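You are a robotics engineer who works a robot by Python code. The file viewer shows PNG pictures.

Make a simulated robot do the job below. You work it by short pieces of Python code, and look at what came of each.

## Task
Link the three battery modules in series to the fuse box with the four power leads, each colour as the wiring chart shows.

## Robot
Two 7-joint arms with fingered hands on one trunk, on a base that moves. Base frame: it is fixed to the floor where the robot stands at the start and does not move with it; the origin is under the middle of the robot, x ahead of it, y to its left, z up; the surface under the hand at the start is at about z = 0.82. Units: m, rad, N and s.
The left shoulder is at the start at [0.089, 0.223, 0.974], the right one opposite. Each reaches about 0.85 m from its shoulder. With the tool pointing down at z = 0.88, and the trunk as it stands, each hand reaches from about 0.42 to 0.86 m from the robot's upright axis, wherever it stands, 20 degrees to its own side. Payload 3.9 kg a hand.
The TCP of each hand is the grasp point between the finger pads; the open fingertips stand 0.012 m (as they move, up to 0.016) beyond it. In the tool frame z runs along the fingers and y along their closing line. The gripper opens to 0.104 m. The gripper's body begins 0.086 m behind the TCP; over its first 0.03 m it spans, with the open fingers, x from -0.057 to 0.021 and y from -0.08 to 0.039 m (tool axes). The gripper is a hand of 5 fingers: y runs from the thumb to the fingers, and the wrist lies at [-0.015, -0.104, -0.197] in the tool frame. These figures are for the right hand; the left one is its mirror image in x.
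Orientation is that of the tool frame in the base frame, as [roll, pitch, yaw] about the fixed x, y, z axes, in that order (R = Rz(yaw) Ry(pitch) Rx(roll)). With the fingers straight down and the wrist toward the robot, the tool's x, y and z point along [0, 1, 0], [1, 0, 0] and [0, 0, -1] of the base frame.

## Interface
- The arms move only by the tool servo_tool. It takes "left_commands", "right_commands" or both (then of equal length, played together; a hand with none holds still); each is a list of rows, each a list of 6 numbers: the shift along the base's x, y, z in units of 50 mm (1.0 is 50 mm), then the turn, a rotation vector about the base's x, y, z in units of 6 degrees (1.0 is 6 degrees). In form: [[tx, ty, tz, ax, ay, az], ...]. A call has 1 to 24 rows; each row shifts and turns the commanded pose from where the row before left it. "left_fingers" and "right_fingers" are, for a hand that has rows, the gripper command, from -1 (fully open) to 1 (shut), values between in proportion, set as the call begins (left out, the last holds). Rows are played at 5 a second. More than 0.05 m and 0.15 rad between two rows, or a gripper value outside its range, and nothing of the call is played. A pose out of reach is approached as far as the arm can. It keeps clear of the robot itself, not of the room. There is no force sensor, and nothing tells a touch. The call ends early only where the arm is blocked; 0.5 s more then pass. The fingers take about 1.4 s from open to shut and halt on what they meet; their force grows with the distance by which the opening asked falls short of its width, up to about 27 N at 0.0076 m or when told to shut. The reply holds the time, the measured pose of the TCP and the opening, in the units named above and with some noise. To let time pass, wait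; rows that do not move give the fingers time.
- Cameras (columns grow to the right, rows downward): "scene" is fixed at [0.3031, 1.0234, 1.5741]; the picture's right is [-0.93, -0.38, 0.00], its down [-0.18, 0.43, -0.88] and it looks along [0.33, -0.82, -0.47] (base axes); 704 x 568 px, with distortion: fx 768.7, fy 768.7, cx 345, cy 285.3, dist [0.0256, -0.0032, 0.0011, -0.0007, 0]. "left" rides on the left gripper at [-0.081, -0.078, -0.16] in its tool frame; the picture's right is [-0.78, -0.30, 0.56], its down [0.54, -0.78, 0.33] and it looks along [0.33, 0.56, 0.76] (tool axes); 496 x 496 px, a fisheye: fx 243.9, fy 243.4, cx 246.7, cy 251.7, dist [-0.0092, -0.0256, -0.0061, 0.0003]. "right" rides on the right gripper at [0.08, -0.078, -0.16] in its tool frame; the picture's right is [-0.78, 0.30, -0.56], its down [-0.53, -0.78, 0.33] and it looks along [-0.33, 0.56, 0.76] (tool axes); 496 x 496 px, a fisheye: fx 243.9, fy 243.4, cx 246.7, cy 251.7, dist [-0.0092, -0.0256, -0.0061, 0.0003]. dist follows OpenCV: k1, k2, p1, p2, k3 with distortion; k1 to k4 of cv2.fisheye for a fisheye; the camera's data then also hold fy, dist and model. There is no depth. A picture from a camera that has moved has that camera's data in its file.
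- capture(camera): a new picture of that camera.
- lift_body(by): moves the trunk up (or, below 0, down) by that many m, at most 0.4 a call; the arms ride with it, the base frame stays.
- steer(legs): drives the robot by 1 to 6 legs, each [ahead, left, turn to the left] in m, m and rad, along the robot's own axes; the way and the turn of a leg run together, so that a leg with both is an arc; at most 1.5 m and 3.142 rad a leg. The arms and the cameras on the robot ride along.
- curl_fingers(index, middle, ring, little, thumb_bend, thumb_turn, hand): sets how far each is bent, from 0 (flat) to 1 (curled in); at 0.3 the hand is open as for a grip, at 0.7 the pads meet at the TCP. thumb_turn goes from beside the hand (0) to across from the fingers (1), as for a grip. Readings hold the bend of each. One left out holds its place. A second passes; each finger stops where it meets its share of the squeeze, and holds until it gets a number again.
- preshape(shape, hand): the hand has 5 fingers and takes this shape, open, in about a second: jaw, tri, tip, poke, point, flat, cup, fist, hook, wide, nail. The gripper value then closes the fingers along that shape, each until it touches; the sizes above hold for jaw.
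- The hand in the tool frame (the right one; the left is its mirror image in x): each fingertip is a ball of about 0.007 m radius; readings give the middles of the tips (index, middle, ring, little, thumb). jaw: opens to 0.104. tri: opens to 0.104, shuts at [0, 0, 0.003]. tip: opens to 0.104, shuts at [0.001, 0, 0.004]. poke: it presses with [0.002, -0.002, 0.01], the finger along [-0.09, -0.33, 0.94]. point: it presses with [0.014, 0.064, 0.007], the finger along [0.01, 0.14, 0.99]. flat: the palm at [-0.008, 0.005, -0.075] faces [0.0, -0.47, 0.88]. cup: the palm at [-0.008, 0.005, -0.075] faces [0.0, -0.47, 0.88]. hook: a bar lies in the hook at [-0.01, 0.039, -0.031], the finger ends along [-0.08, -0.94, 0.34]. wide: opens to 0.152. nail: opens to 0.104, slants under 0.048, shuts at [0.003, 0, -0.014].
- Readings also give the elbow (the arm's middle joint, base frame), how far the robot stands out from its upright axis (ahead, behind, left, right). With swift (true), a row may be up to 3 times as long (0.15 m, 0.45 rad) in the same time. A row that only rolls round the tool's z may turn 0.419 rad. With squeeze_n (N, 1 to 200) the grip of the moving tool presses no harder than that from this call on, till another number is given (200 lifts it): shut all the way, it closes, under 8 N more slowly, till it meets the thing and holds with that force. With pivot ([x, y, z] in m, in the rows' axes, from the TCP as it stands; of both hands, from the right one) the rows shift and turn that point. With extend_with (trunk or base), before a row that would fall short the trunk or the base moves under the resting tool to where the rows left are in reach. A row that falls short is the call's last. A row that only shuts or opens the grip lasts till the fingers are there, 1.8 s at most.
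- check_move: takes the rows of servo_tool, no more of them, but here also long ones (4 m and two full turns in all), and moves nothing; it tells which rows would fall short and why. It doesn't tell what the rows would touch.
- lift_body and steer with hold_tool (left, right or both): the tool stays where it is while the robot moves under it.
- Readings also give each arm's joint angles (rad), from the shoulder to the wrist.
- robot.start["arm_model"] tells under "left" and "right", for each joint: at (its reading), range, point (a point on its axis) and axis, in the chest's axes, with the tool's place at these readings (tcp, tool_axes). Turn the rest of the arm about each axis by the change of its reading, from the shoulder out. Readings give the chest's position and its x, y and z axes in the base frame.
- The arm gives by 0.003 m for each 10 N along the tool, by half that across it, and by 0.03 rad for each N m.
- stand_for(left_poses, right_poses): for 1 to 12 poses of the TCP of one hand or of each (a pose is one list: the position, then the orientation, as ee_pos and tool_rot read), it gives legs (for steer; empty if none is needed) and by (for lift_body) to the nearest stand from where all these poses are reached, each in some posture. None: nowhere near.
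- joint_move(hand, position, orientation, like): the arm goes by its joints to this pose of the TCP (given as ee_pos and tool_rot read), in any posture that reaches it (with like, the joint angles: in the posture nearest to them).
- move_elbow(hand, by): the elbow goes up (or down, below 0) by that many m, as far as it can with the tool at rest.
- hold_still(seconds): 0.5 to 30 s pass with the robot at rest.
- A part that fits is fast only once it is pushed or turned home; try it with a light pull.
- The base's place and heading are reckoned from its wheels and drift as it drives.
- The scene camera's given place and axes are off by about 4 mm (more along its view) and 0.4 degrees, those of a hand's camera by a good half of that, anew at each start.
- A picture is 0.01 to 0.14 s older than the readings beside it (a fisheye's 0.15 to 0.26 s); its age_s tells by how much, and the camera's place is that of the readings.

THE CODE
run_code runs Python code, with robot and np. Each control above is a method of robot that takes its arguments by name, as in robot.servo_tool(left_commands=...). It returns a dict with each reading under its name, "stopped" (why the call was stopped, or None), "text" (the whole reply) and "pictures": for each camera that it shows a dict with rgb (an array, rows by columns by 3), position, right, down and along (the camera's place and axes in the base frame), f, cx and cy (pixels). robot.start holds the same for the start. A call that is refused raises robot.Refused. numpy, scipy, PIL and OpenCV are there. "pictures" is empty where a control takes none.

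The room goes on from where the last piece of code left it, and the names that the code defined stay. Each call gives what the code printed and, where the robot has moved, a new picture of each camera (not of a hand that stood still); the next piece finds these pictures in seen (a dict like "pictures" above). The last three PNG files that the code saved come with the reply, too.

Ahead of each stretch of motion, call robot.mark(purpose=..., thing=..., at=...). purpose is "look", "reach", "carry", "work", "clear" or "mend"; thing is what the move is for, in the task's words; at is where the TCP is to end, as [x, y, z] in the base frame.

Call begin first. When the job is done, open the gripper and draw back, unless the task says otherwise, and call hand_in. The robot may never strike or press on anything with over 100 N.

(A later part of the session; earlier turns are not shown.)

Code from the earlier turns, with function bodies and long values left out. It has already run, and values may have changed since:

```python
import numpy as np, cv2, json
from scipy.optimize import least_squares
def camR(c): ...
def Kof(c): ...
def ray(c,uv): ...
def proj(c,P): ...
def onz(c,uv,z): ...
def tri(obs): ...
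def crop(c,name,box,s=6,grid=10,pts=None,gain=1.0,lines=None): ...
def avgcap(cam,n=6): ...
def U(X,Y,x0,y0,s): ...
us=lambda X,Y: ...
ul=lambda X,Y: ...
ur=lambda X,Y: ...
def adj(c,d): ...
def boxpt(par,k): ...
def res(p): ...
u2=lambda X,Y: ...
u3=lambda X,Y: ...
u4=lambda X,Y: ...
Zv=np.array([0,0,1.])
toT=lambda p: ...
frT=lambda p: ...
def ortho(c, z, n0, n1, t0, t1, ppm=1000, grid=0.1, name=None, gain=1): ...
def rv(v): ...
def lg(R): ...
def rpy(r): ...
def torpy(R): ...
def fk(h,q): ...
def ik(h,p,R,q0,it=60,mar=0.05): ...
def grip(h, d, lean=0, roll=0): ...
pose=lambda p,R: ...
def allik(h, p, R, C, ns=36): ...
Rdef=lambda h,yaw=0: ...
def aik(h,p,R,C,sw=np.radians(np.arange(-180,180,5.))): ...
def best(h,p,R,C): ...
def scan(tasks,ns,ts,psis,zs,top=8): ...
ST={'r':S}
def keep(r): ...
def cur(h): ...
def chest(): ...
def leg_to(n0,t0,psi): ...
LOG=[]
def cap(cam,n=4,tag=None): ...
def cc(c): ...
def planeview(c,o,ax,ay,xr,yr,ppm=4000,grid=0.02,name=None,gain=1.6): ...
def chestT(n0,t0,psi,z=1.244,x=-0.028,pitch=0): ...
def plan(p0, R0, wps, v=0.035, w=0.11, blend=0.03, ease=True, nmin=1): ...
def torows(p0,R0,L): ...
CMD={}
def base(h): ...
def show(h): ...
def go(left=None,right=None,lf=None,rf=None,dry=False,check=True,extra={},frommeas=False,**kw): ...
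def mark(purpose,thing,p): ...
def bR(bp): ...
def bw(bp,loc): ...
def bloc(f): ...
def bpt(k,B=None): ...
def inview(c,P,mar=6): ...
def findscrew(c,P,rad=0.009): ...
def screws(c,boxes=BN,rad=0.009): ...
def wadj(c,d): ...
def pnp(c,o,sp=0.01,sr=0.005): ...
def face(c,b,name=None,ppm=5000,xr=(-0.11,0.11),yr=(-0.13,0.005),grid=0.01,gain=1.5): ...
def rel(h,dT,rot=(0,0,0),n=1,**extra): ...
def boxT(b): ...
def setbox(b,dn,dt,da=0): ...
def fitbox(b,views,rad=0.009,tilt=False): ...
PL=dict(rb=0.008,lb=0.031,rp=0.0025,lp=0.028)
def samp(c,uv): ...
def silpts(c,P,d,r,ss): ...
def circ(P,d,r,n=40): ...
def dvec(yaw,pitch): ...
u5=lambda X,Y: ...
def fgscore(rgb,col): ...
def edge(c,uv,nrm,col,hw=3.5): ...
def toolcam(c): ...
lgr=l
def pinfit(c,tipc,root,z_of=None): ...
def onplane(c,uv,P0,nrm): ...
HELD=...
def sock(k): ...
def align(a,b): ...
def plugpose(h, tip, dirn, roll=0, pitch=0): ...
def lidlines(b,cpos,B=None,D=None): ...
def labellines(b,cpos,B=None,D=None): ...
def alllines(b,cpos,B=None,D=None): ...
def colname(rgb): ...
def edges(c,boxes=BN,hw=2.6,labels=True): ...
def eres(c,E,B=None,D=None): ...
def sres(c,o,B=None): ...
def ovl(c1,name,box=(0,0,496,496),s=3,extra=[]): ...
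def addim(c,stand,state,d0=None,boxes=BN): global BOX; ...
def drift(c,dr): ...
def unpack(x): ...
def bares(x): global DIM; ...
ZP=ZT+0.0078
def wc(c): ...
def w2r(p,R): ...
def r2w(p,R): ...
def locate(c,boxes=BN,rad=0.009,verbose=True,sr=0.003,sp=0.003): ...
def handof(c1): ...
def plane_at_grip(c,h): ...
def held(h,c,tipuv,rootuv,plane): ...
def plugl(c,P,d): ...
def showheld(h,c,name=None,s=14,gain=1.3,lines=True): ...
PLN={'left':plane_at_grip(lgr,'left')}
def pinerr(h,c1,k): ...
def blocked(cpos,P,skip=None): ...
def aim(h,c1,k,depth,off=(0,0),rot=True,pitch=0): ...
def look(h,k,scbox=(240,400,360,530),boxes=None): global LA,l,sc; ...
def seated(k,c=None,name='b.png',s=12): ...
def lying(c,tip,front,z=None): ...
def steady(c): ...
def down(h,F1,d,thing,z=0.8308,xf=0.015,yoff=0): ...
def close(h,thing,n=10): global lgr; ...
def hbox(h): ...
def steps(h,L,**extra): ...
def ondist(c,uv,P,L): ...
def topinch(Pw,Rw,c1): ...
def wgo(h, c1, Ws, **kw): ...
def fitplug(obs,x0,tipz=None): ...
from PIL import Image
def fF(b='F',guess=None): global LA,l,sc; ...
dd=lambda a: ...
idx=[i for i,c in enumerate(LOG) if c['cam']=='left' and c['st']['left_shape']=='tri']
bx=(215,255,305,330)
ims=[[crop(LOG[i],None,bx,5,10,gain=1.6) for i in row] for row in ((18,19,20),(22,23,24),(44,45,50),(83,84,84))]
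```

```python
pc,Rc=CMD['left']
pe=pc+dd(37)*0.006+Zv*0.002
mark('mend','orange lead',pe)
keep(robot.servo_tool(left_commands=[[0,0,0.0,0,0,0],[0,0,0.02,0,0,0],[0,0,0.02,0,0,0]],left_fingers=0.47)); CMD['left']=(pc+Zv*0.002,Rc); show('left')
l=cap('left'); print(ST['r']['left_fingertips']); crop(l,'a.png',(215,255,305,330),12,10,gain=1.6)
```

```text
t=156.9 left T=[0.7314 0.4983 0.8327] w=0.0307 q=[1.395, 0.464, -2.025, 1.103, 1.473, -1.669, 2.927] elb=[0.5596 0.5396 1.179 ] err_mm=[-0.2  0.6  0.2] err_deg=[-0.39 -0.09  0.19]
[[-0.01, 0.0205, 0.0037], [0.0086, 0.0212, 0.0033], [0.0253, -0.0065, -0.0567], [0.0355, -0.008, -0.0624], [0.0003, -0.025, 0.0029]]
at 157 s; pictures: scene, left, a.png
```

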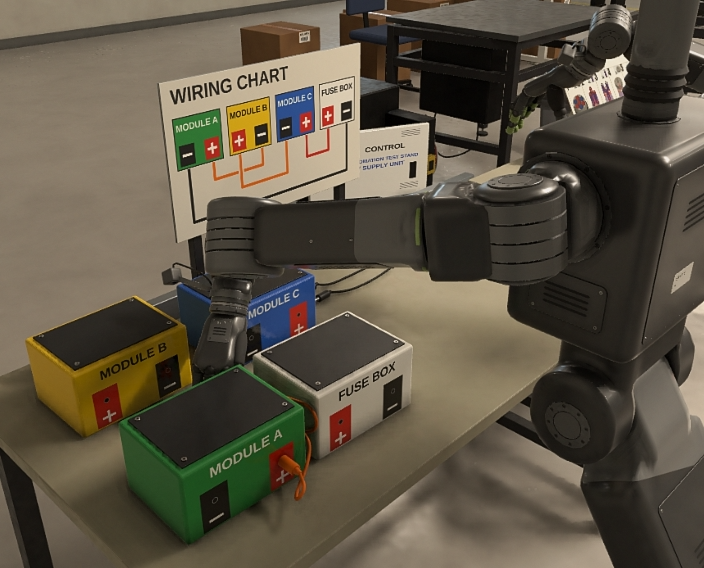

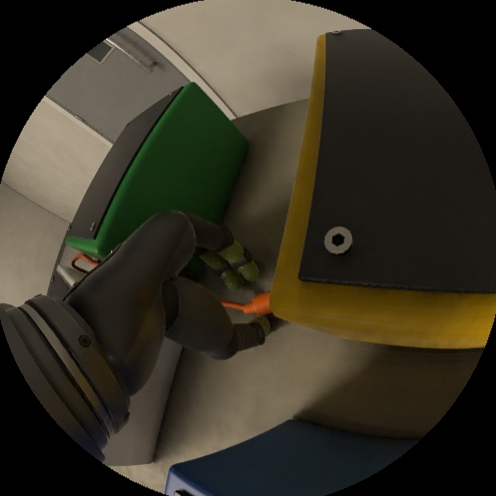

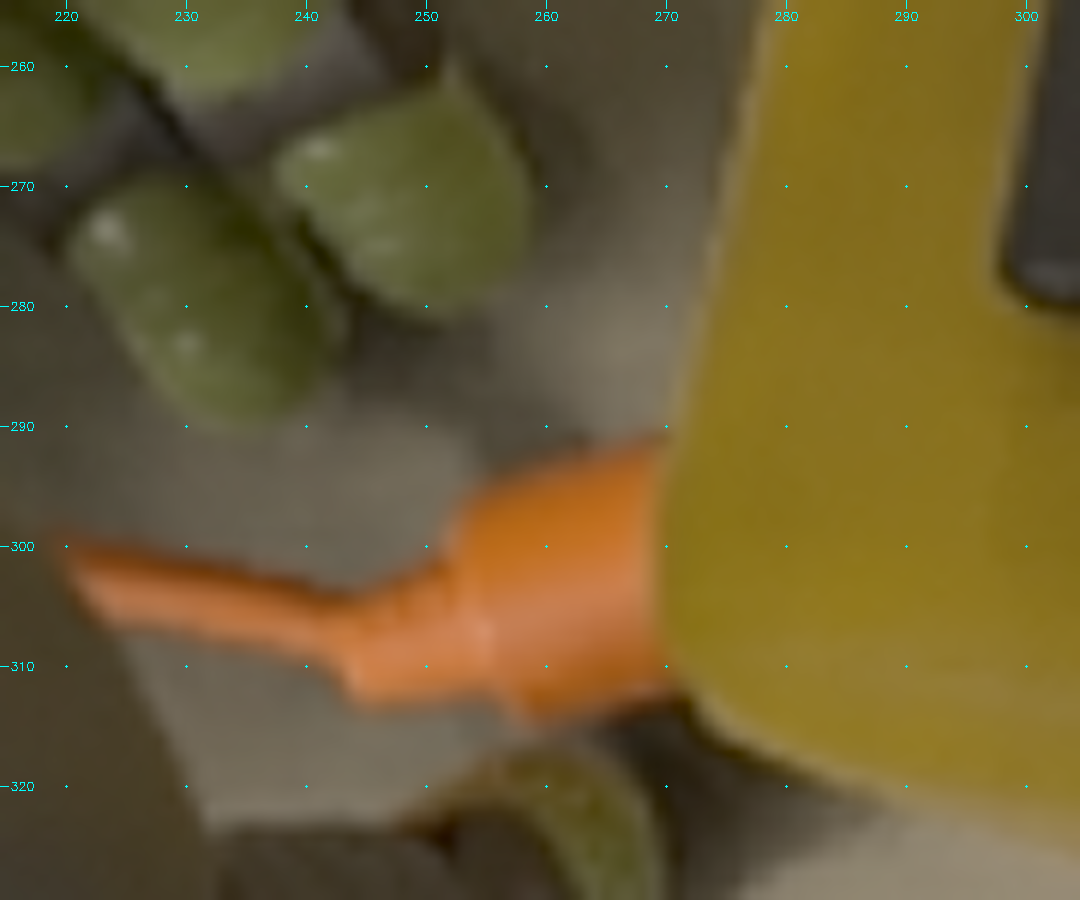

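```python
ls=steady(l)
Rr=onz(ls,(257,305.5),ZP); A2=onz(ls,(270,301.3),ZP); print(toT(Rr),np.degrees(np.arctan2(*toT(A2-Rr)[1::-1])))
ims=[]
for a in (24,29):
    ims.append(crop(l,None,(235,280,295,325),12,10,gain=1.6,lines=plugl(ls,Rr+dd(a)*0.028,dd(a))))
Image.fromarray(np.hstack(ims)).save('a.png')
```

```text
[0.7394 0.4944 0.8294] 26.41436636792169
at 157 s; pictures: a.png
```

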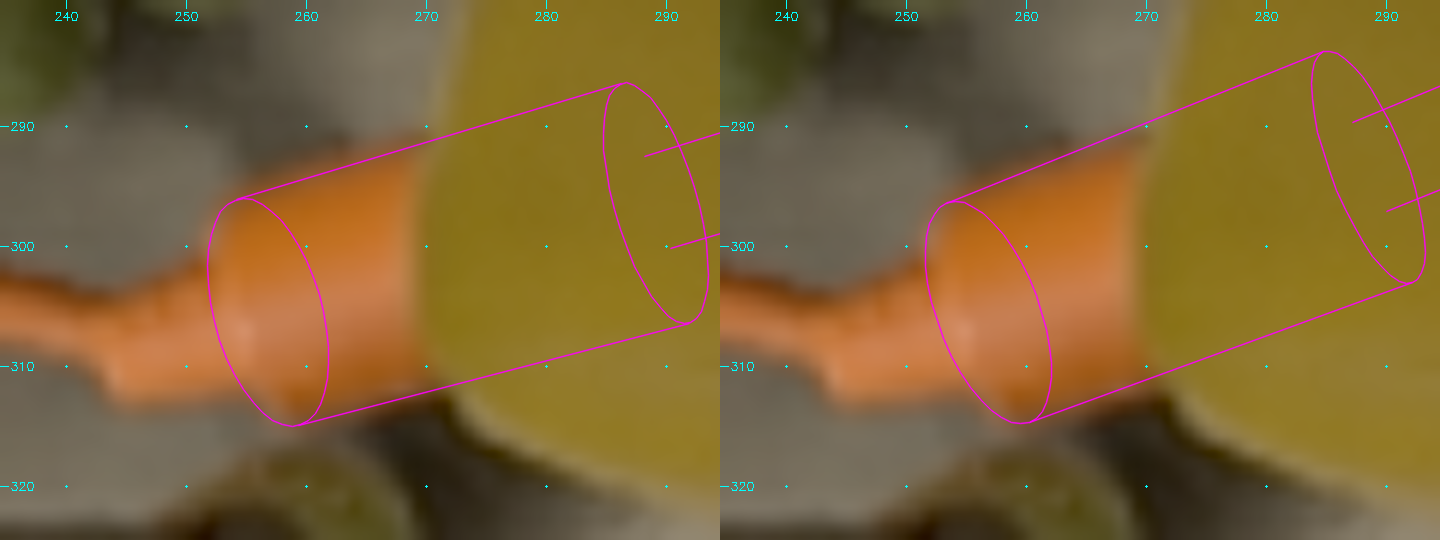

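```python
d1=dd(26); Fr=Rr+d1*0.028
Rg=grip('left',d1,2,2); pg=Fr-d1*0.0125+Rg[:,1]*0.002; pg[2]=0.8313
pc,Rc=CMD['left']
mark('mend','orange lead',pg)
go(left=[((pc+pg)/2+Zv*0.005,rv(Zv*np.radians(-6))@Rc),(pg+Zv*0.003,Rg),(pg,Rg)],v=0.008,blend=0.003)
l=cap('left'); print(ST['r']['left_fingertips']); crop(l,'a.png',(215,255,305,330),12,10,gain=1.6,lines=plugl(steady(l),Fr,d1))
```

```text
t=158.3 left T=[0.7533 0.5038 0.8322] w=0.0288 q=[1.405, 0.454, -2.049, 1.098, 1.386, -1.618, 2.775] elb=[0.5677 0.5385 1.1849] err_mm=[0.9 0.8 0.9] err_deg=[-0.55 -0.09  0.35]
[[-0.01, 0.0205, 0.0037], [0.0086, 0.0212, 0.0033], [0.0253, -0.0065, -0.0567], [0.0355, -0.008, -0.0624], [-0.0007, -0.0219, 0.0028]]
at 158 s; pictures: scene, left, a.png
```

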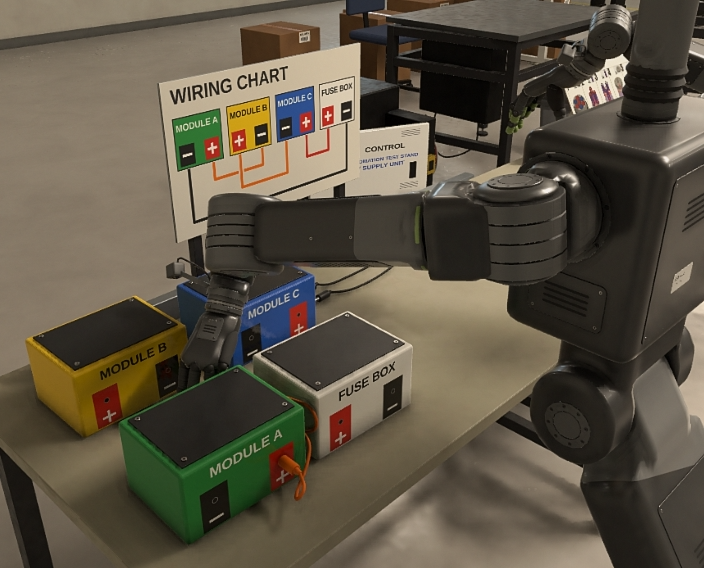

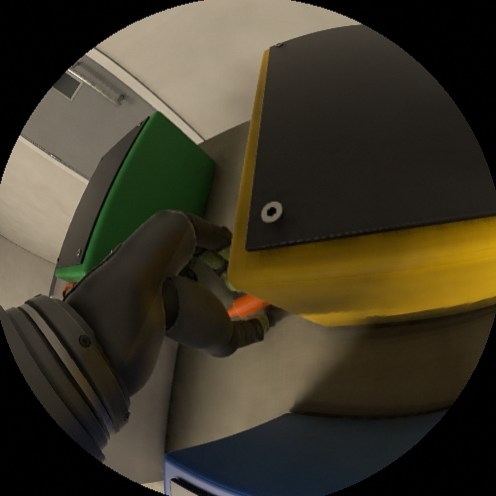

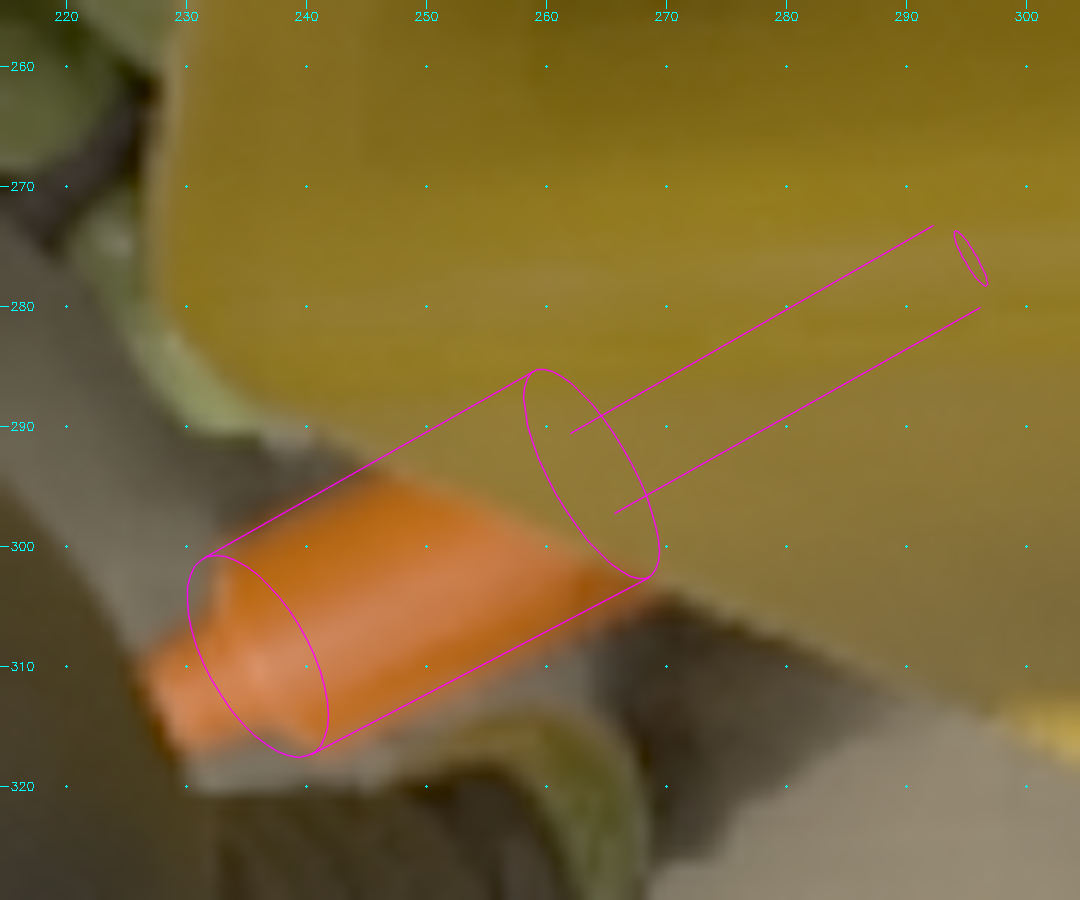

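```python
steps('left',[d1*0.002])
r=close('left','orange lead',10)
crop(lgr,'a.png',(215,255,305,330),12,10,gain=1.6)
```

```text
t=158.8 left T=[0.7542 0.503  0.8324] w=0.0287 q=[1.403, 0.45, -2.047, 1.091, 1.388, -1.616, 2.772] elb=[0.5647 0.534  1.1849] err_mm=[ 0.  -0.9  1.1] err_deg=[-0.53 -0.01  0.53]
t=160.9 left T=[0.7547 0.5031 0.8323] w=0.0107 q=[1.403, 0.45, -2.046, 1.089, 1.386, -1.616, 2.77] elb=[0.5677 0.5345 1.185 ] err_mm=[ 0.5 -0.8  1. ] err_deg=[-0.58 -0.16  0.58]
[[-0.0094, 0.0111, 0.0042], [0.0098, 0.0114, 0.0029], [0.0238, -0.0064, -0.063], [0.0356, -0.0069, -0.0684], [0.0001, -0.0148, 0.0032]]
at 161 s; pictures: scene, left, a.png
```

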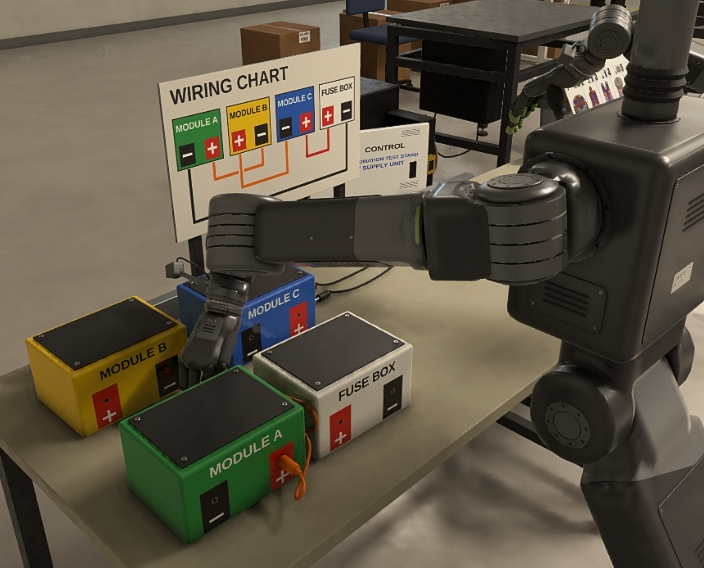

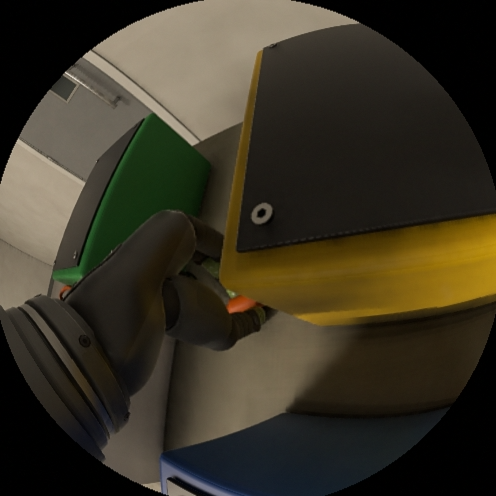

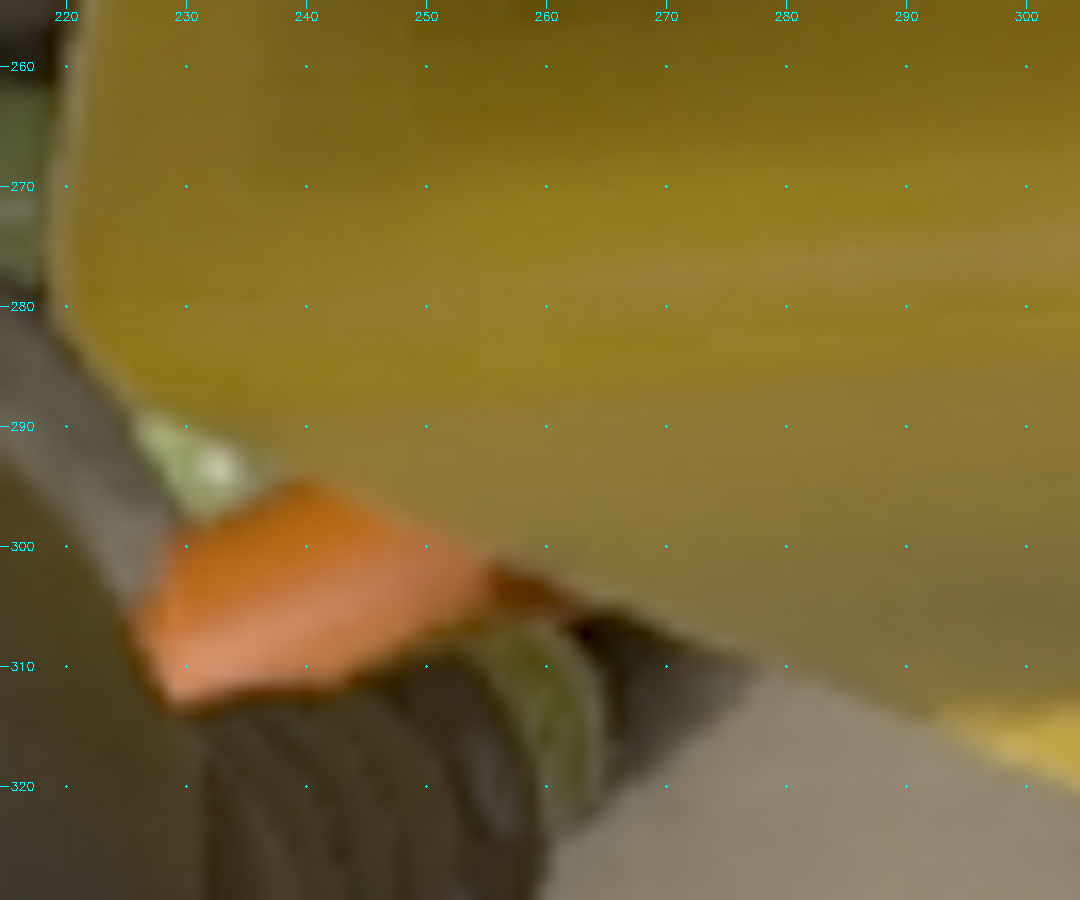

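```python
pc,Rc=CMD['left']
R2=rv(Zv*np.radians(-6))@Rc; pe=frT([0.740,0.515,0.876])
mark('carry','orange lead',pe)
go(left=[(pc+Zv*0.015,Rc),(pe,R2)],v=0.010,blend=0.008)
l=cap('left'); sc=cap('scene'); print(ST['r']['left_fingertips']); LA=locate(l,'ABC',sp=0.006,sr=0.006); print(toT(handof(LA)[0]))
crop(l,'a.png',(215,255,315,330),11,10,gain=1.6)
u=proj(cc(sc),sock('B_R')[0]); crop(sc,'b.png',(u[0]-25,u[1]-30,u[0]+55,u[1]+40),14,10,gain=1.7)
```

```text
t=162.7 left T=[0.7411 0.5133 0.8762] w=0.011 q=[1.541, 0.564, -2.096, 1.34, 1.367, -1.644, 2.768] elb=[0.5534 0.5693 1.223 ] err_mm=[ 1.1 -1.7  0.2] err_deg=[-0.21 -0.15  0.22]
[[-0.0082, 0.0107, 0.0042], [0.0096, 0.0115, 0.0038], [0.0247, -0.0048, -0.0659], [0.0365, -0.0056, -0.0709], [0.0008, -0.0161, 0.0033]]
left 1 screws 27 edge pts; shift [ 1.3  2.2 -1.6] turn [-0.06 -0.14  0.54] res 0.06 0.03
[0.7473 0.5142 0.8746]
at 163 s; pictures: scene, left, a.png, b.png
```

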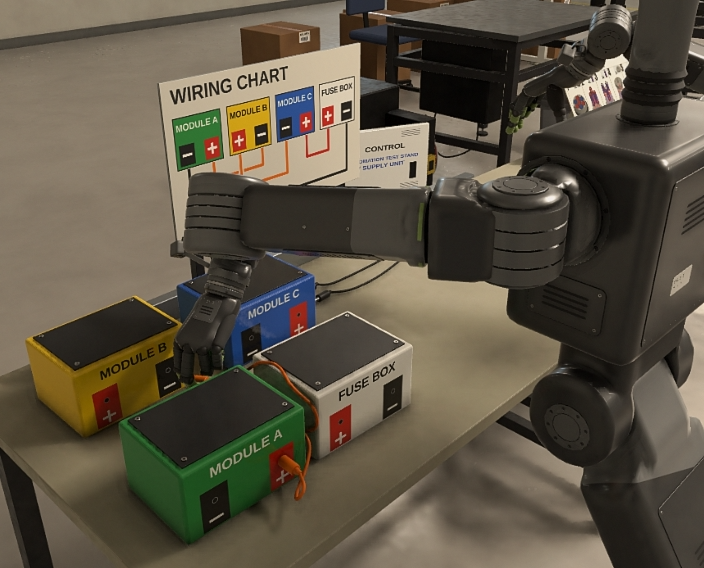

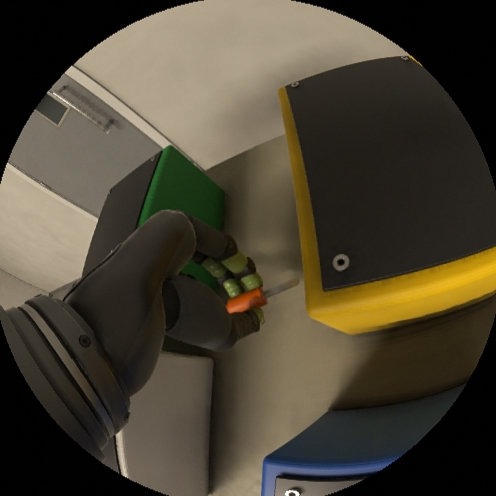

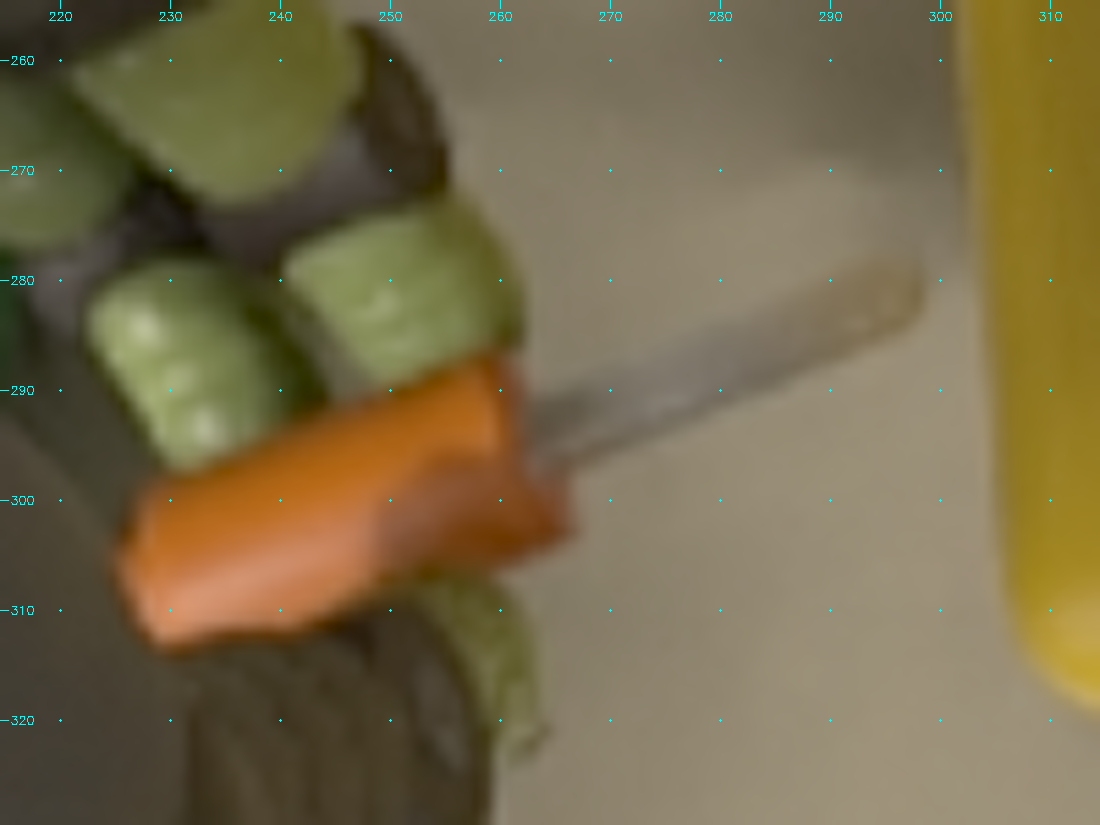

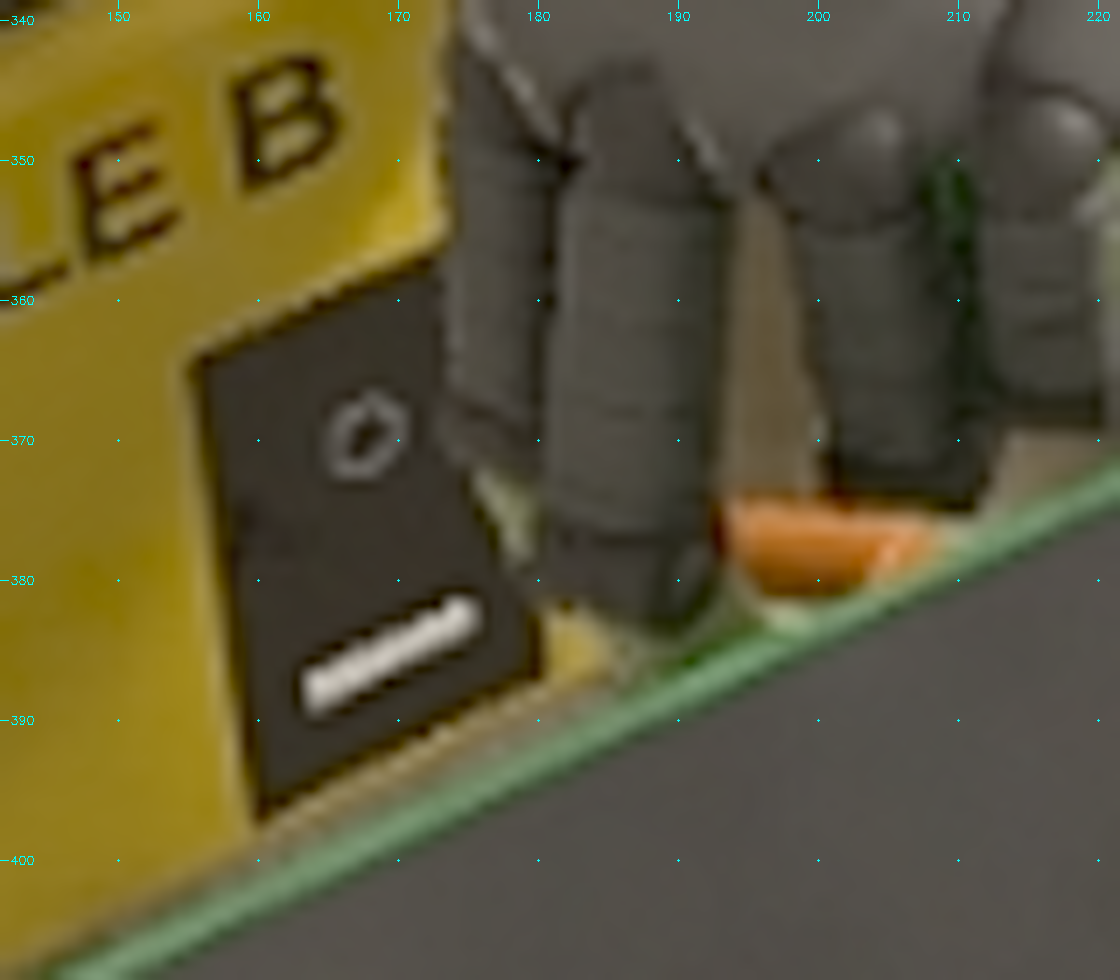

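```python
H=held('left',l,(298.2,280.3),(262.6,294.6),PLN['left']); print(H)
showheld('left',l,'a.png',s=12,gain=1.6)
p,R=handof(LA)
bx=(u[0]-5,u[1]-15,u[0]+50,u[1]+25)
ft=[p+R@np.array(x) for x in ST['r']['left_fingertips']]
crop(sc,'b.png',bx,20,10,gain=1.7,lines=plugl(cc(sc),p+R@H['F'],R@H['d']),pts=[proj(cc(sc),x) for x in ft]+[u])
print(PL)
```

```text
held: front [-0.013  -0.0023  0.004 ] end [-0.0417 -0.0064  0.0049] len 0.0313
{'F': array([-0.013 , -0.0023,  0.004 ]), 'd': array([-0.9892, -0.1437,  0.0291])}
{'rb': 0.0078, 'lb': 0.028, 'rp': 0.003, 'lp': 0.029}
at 163 s; pictures: a.png, b.png
```

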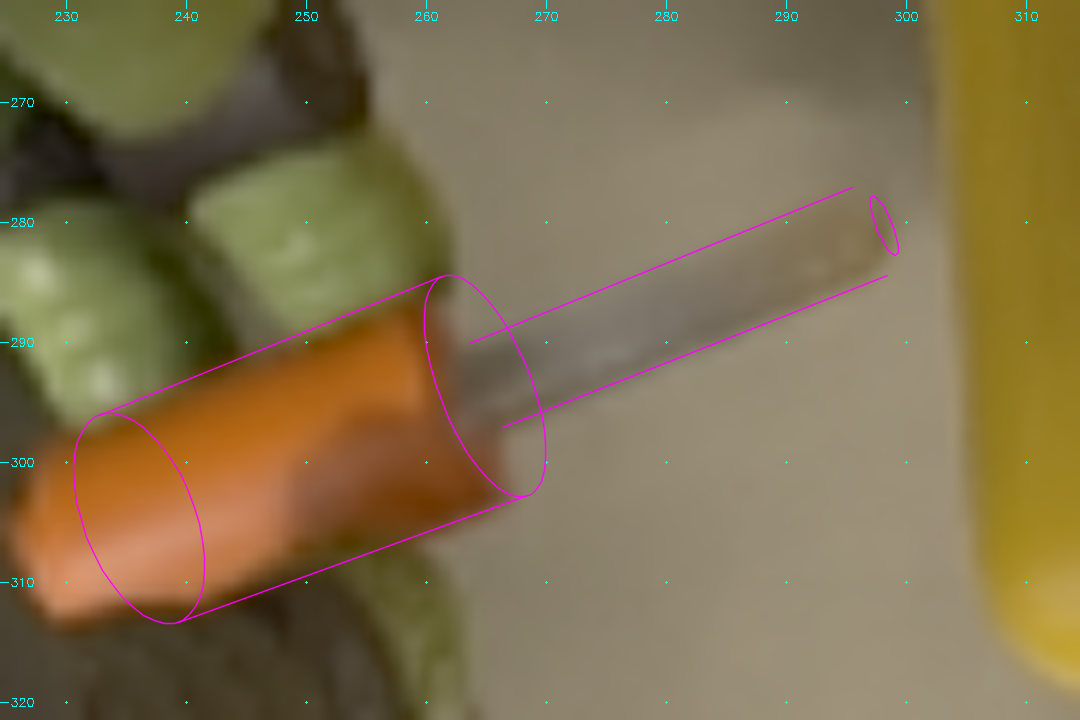

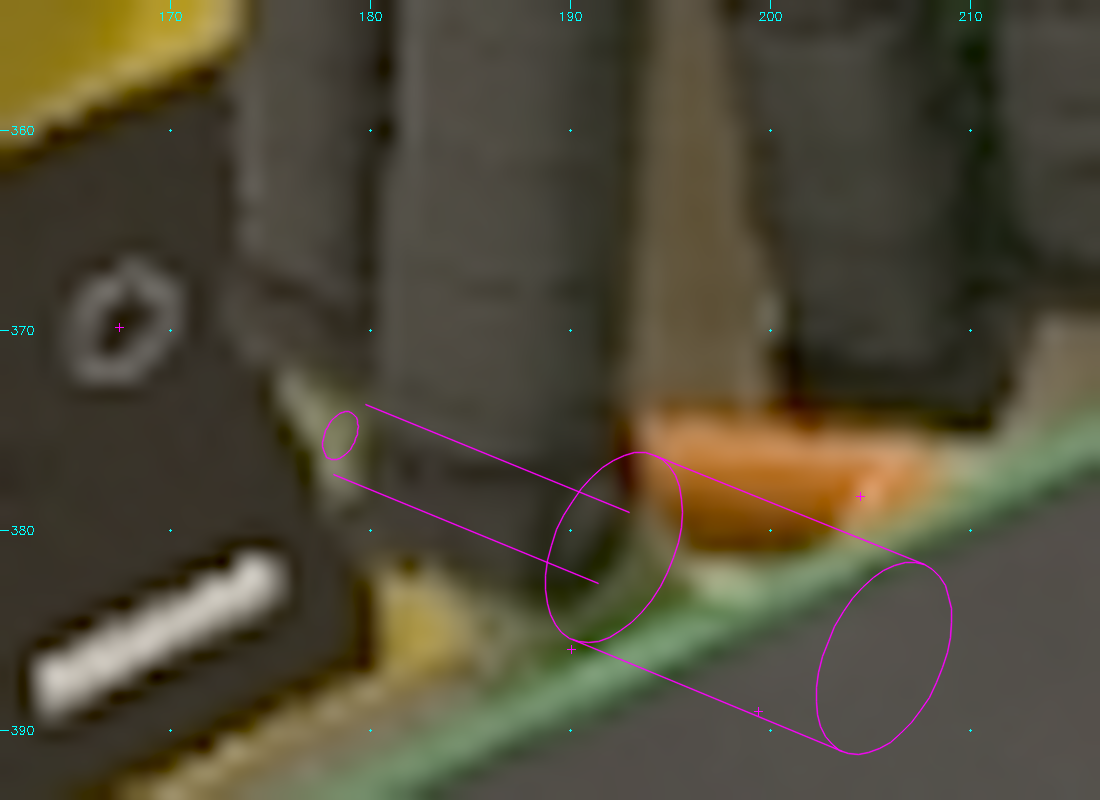

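```python
l=cap('left',8); sc=cap('scene',8)
def chroma(c,box,s,name=None,grid=5):
    im=c['rgb'].astype(np.float32); o=(im[...,0]-im[...,1])/(im.sum(-1)+1); 
    g=np.clip(o*900,0,255); return crop(np.dstack([g,g,g]),name,box,s,grid)
a=crop(l,None,(220,270,305,320),14,5,gain=1.8); b=chroma(l,(220,270,305,320),14)
Image.fromarray(np.vstack([a,b])).save('a.png')
a=crop(sc,None,(180,362,220,390),28,5,gain=1.6); b=chroma(sc,(180,362,220,390),28)
Image.fromarray(np.vstack([a,b])).save('b.png')
```

```text
at 163 s; pictures: a.png, b.png
```

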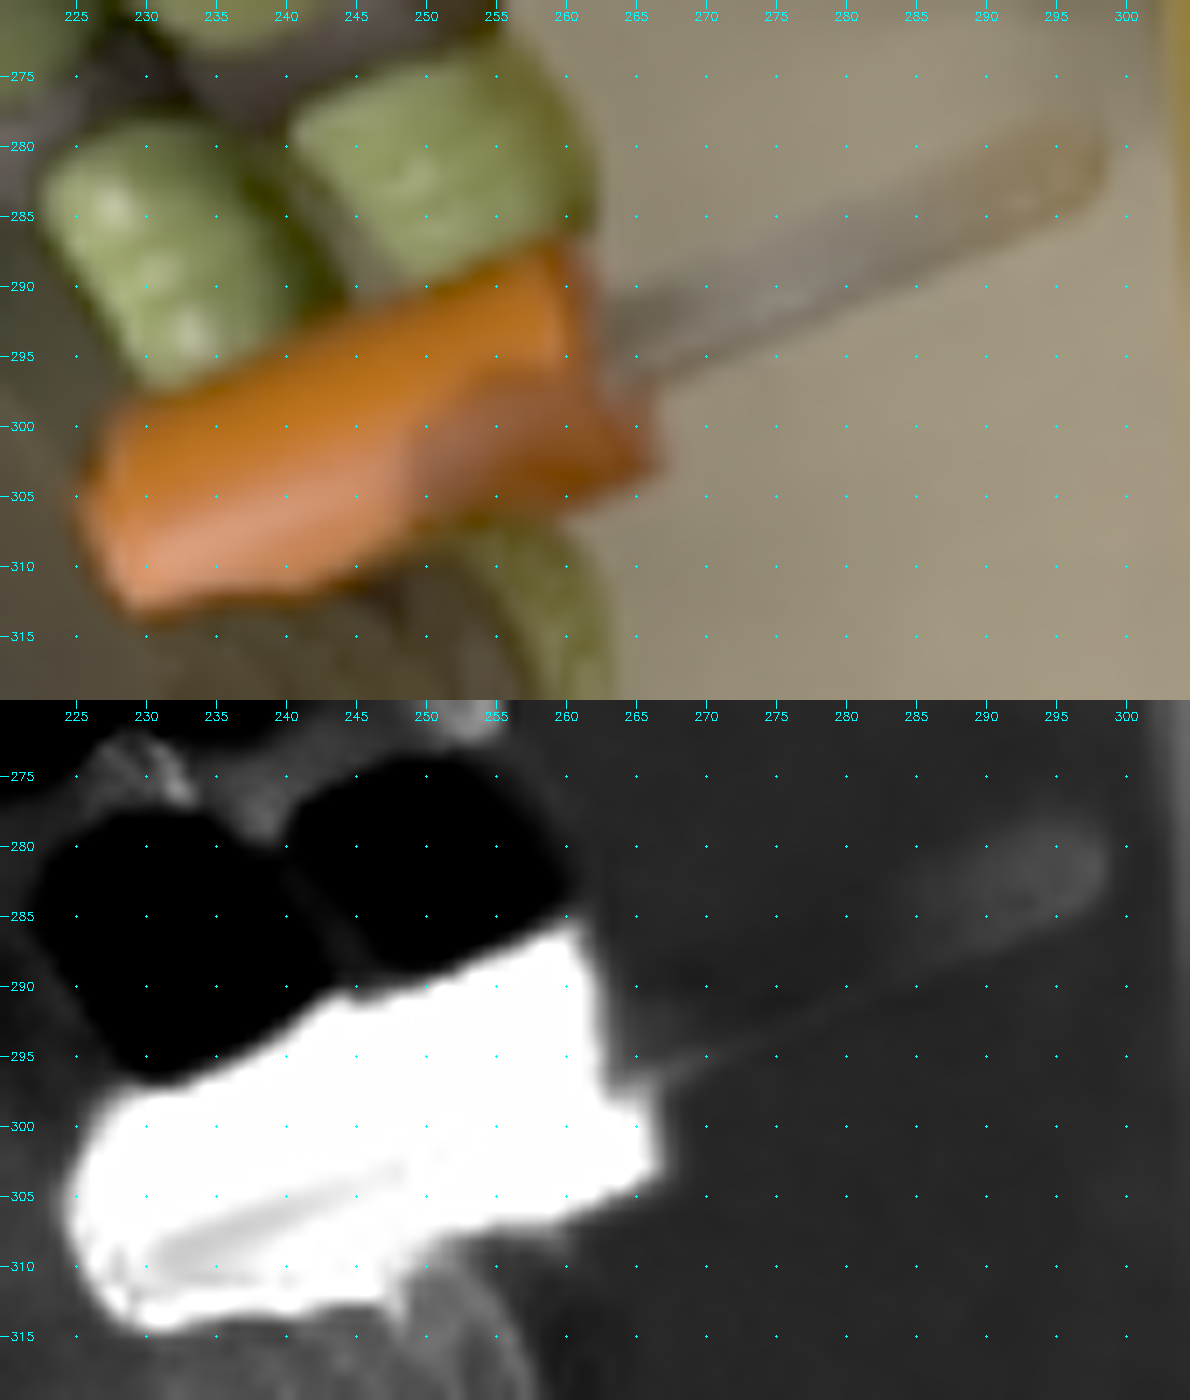

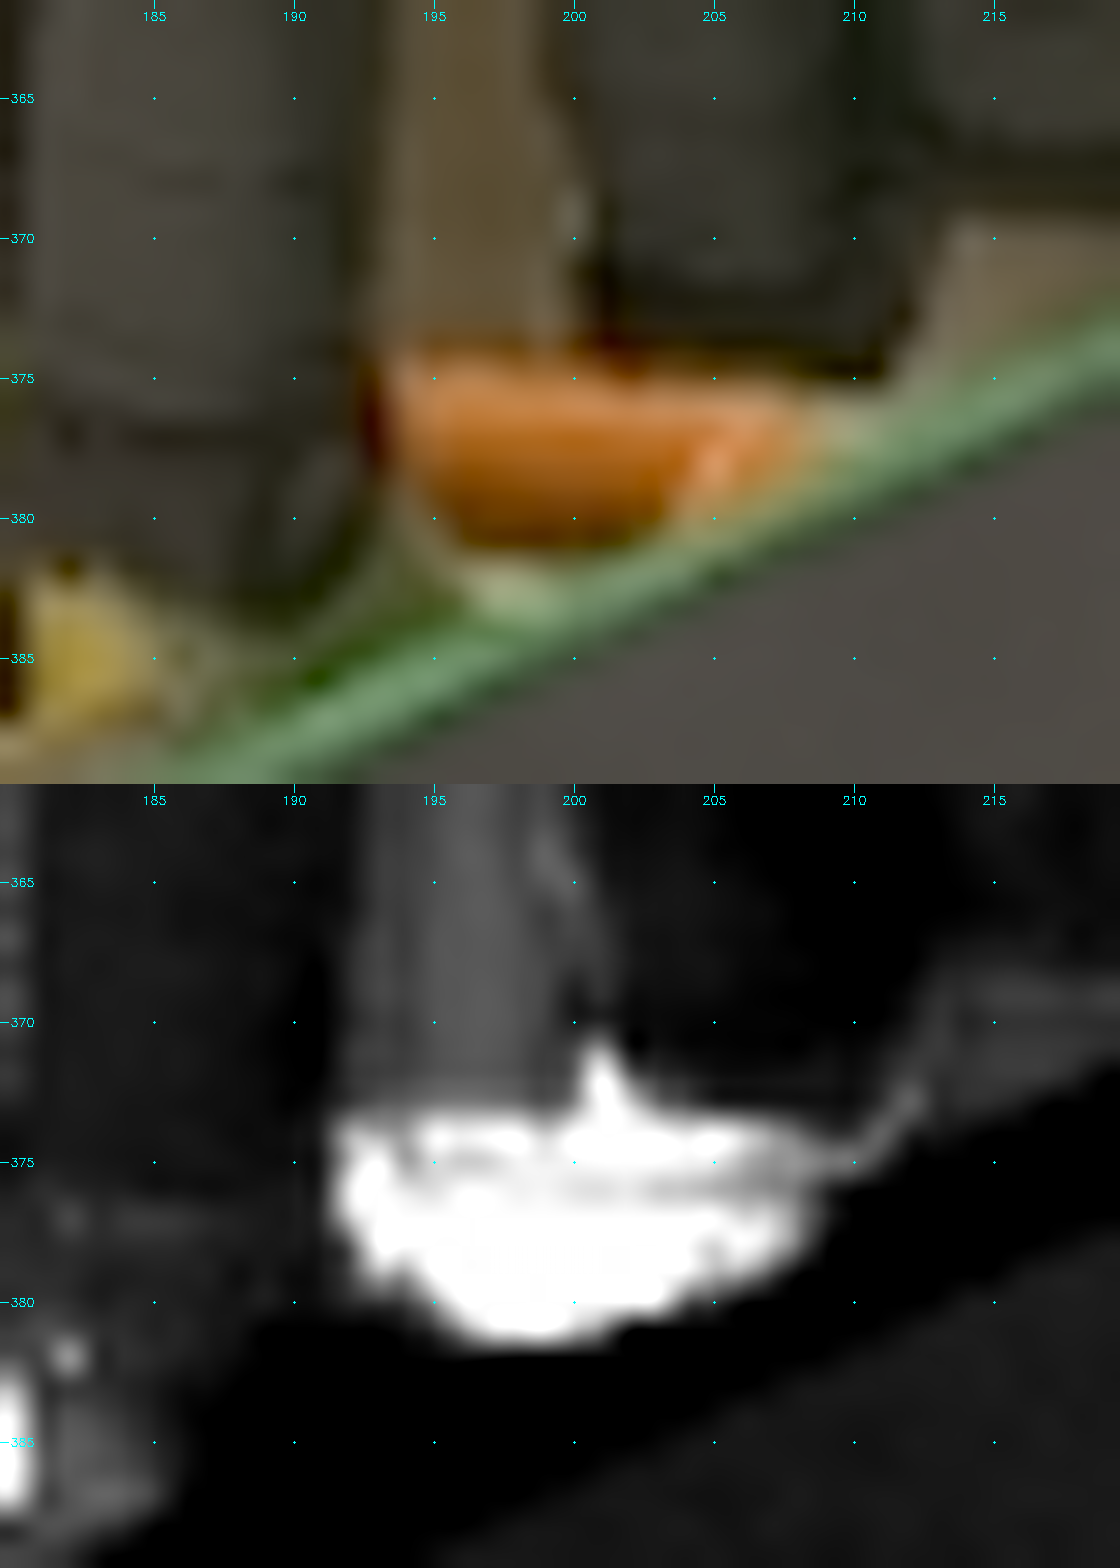

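```python
def linedist(c,uv,F,d):
    r=ray(c,uv); n=np.cross(r,d); n/=np.linalg.norm(n); return abs((F-c['position'])@n)
def rimdist(c,uv,P,d,rad=0.0078):
    a=np.cross(d,[0.3,0.5,0.8]); a/=np.linalg.norm(a); b=np.cross(d,a); th=np.linspace(0,2*np.pi,721)
    q=proj(c,P+rad*(np.cos(th)[:,None]*a+np.sin(th)[:,None]*b)); return np.min(np.linalg.norm(q-uv,axis=1))
def totool(c,p,R):
    k=dict(c); k['position']=R.T@(c['position']-p)
    for a in ('right','down','along'): k[a]=R.T@c[a]
    return k
def fitheld(h,obs,x0=None,extra=None):
    sg=-1 if h=='left' else 1
    def un(x): d=np.array([sg,x[3],x[4]]); return x[:3],d/np.linalg.norm(d)
    def f(x):
        F,d=un(x); r=[]
        for c,kind,uv,w in obs:
            uv=np.array(uv,float)
            if kind=='tip': r+=list((proj(c,F+d*PL['lp'])-uv)/w)
            elif kind=='root': r+=list((proj(c,F)-uv)/w)
            elif kind=='rear': r+=list((proj(c,F-d*PL['lb'])-uv)/w)
            elif kind in('body','pin'): 
                px=np.linalg.norm(F-c['position'])/c['f']; r.append((linedist(c,uv,F,d)-PL['rb' if kind=='body' else 'rp'])/px/w)
            elif kind=='frim': r.append(rimdist(c,uv,F,d)/w)
            elif kind=='rrim': r.append(rimdist(c,uv,F-d*PL['lb'],d)/w)
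        if extra: r+=list(extra(F,d))
        return np.array(r)
    H=HELD[h]; x0=np.r_[H['F'],H['d'][1:]/abs(H['d'][0])] if x0 is None else x0
    s=least_squares(f,x0,x_scale=[1e-3]*3+[0.03]*2,diff_step=1e-3); F,d=un(s.x); cov=np.linalg.inv(s.jac.T@s.jac)
    J=np.c_[np.eye(3),np.array([[0,0],[1,0],[0,1]])*0.029]
    print('F',F*1000,'d',d,'pitch %.1f'%np.degrees(np.arcsin(d[2])),'tip',(F+d*0.029)*1000,'sd',np.sqrt(np.diag(J@cov@J.T))*1000,'res',s.fun.round(1)); return dict(F=F,d=d)
LA=locate(l,'ABC',sp=0.003,sr=0.004); p,R=handof(LA); print(toT(p))
tc=toolcam(l); st=totool(cc(sc),p,R)
oh=[(tc,'tip',(298.2,280.5),0.6),(tc,'root',(262.3,294.8),0.6),(tc,'body',(230,298.2),0.4),(tc,'body',(245,291.7),0.4),(tc,'body',(257,286.8),0.4),(tc,'body',(260,306.2),0.4),(tc,'body',(265,304.2),0.4),(tc,'pin',(270,295.7),0.4),(tc,'pin',(285,289.7),0.4),(tc,'pin',(294,286),0.4),(tc,'frim',(261.9,289),0.5),(tc,'frim',(266.2,299.5),0.5),(tc,'frim',(259.8,291),0.5),(tc,'rrim',(226.3,302),0.6)]
os_=[(st,'body',(194,373.6),0.3),(st,'body',(199,373.9),0.3),(st,'rrim',(205.2,377.6),0.6),(st,'rrim',(203.8,380),0.6)]
x0=np.array([-0.012,-0.002,0.001,0,0.25])
H1=fitheld('left',oh,x0); H2=fitheld('left',oh+os_,x0)
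for H in (H1,H2):
    for tp in np.array(ST['r']['left_fingertips'])[[0,1,4]]:
        v=tp-H['F']; print((v@H['d']*1000).round(1),((v-H['d']*(v@H['d']))*1000).round(1),end=' | ')
    print()
HELD['left']=H2
Image.fromarray(np.vstack([crop(l,None,(220,270,305,320),14,5,gain=1.8,lines=plugl(tc,H2['F'],H2['d'])),crop(sc,None,(165,362,216,390),1190/51,5,gain=1.6,lines=plugl(st,H2['F'],H2['d']))[:,:1190]])).save('a.png')
```

```text
left 1 screws 28 edge pts; shift [ 1.3  2.2 -0.3] turn [-0.29 -0.3   0.55] res 0.09 0.06
[0.7477 0.5135 0.8754]
F [-11.8541  -3.1452   1.9615] d [-0.9682 -0.0333  0.2478] pitch 14.3 tip [-39.9331  -4.1097   9.1475] sd [0.6937 0.8237 1.9159] res [-1.7 -0.4  1.1 -0.  -1.2 -0.3 -0.6 -1.1 -1.  -0.7 -0.   0.4  0.1  0.1  0.1  0.5]
F [-12.1137  -3.4382   1.3226] d [-0.9696 -0.0348  0.2421] pitch 14.0 tip [-40.2326  -4.4462   8.3448] sd [0.2366 0.5229 1.1433] res [-1.5 -0.6  1.   0.  -1.2 -0.4 -0.6 -1.2 -1.1 -0.7 -0.   0.4  0.   0.2  0.2  0.2 -0.1  0.3  0.8  0.6]
-3.4 [ 0.3 13.7  3.1] | -20.8 [ 1.3 14.   7. ] | -11.5 [  1.5 -13.3   4.2] | 
-3.6 [ 0.4 14.   3.7] | -21.0 [ 1.4 14.2  7.6] | -11.6 [  1.7 -13.1   4.8] |
at 163 s; pictures: a.png
```

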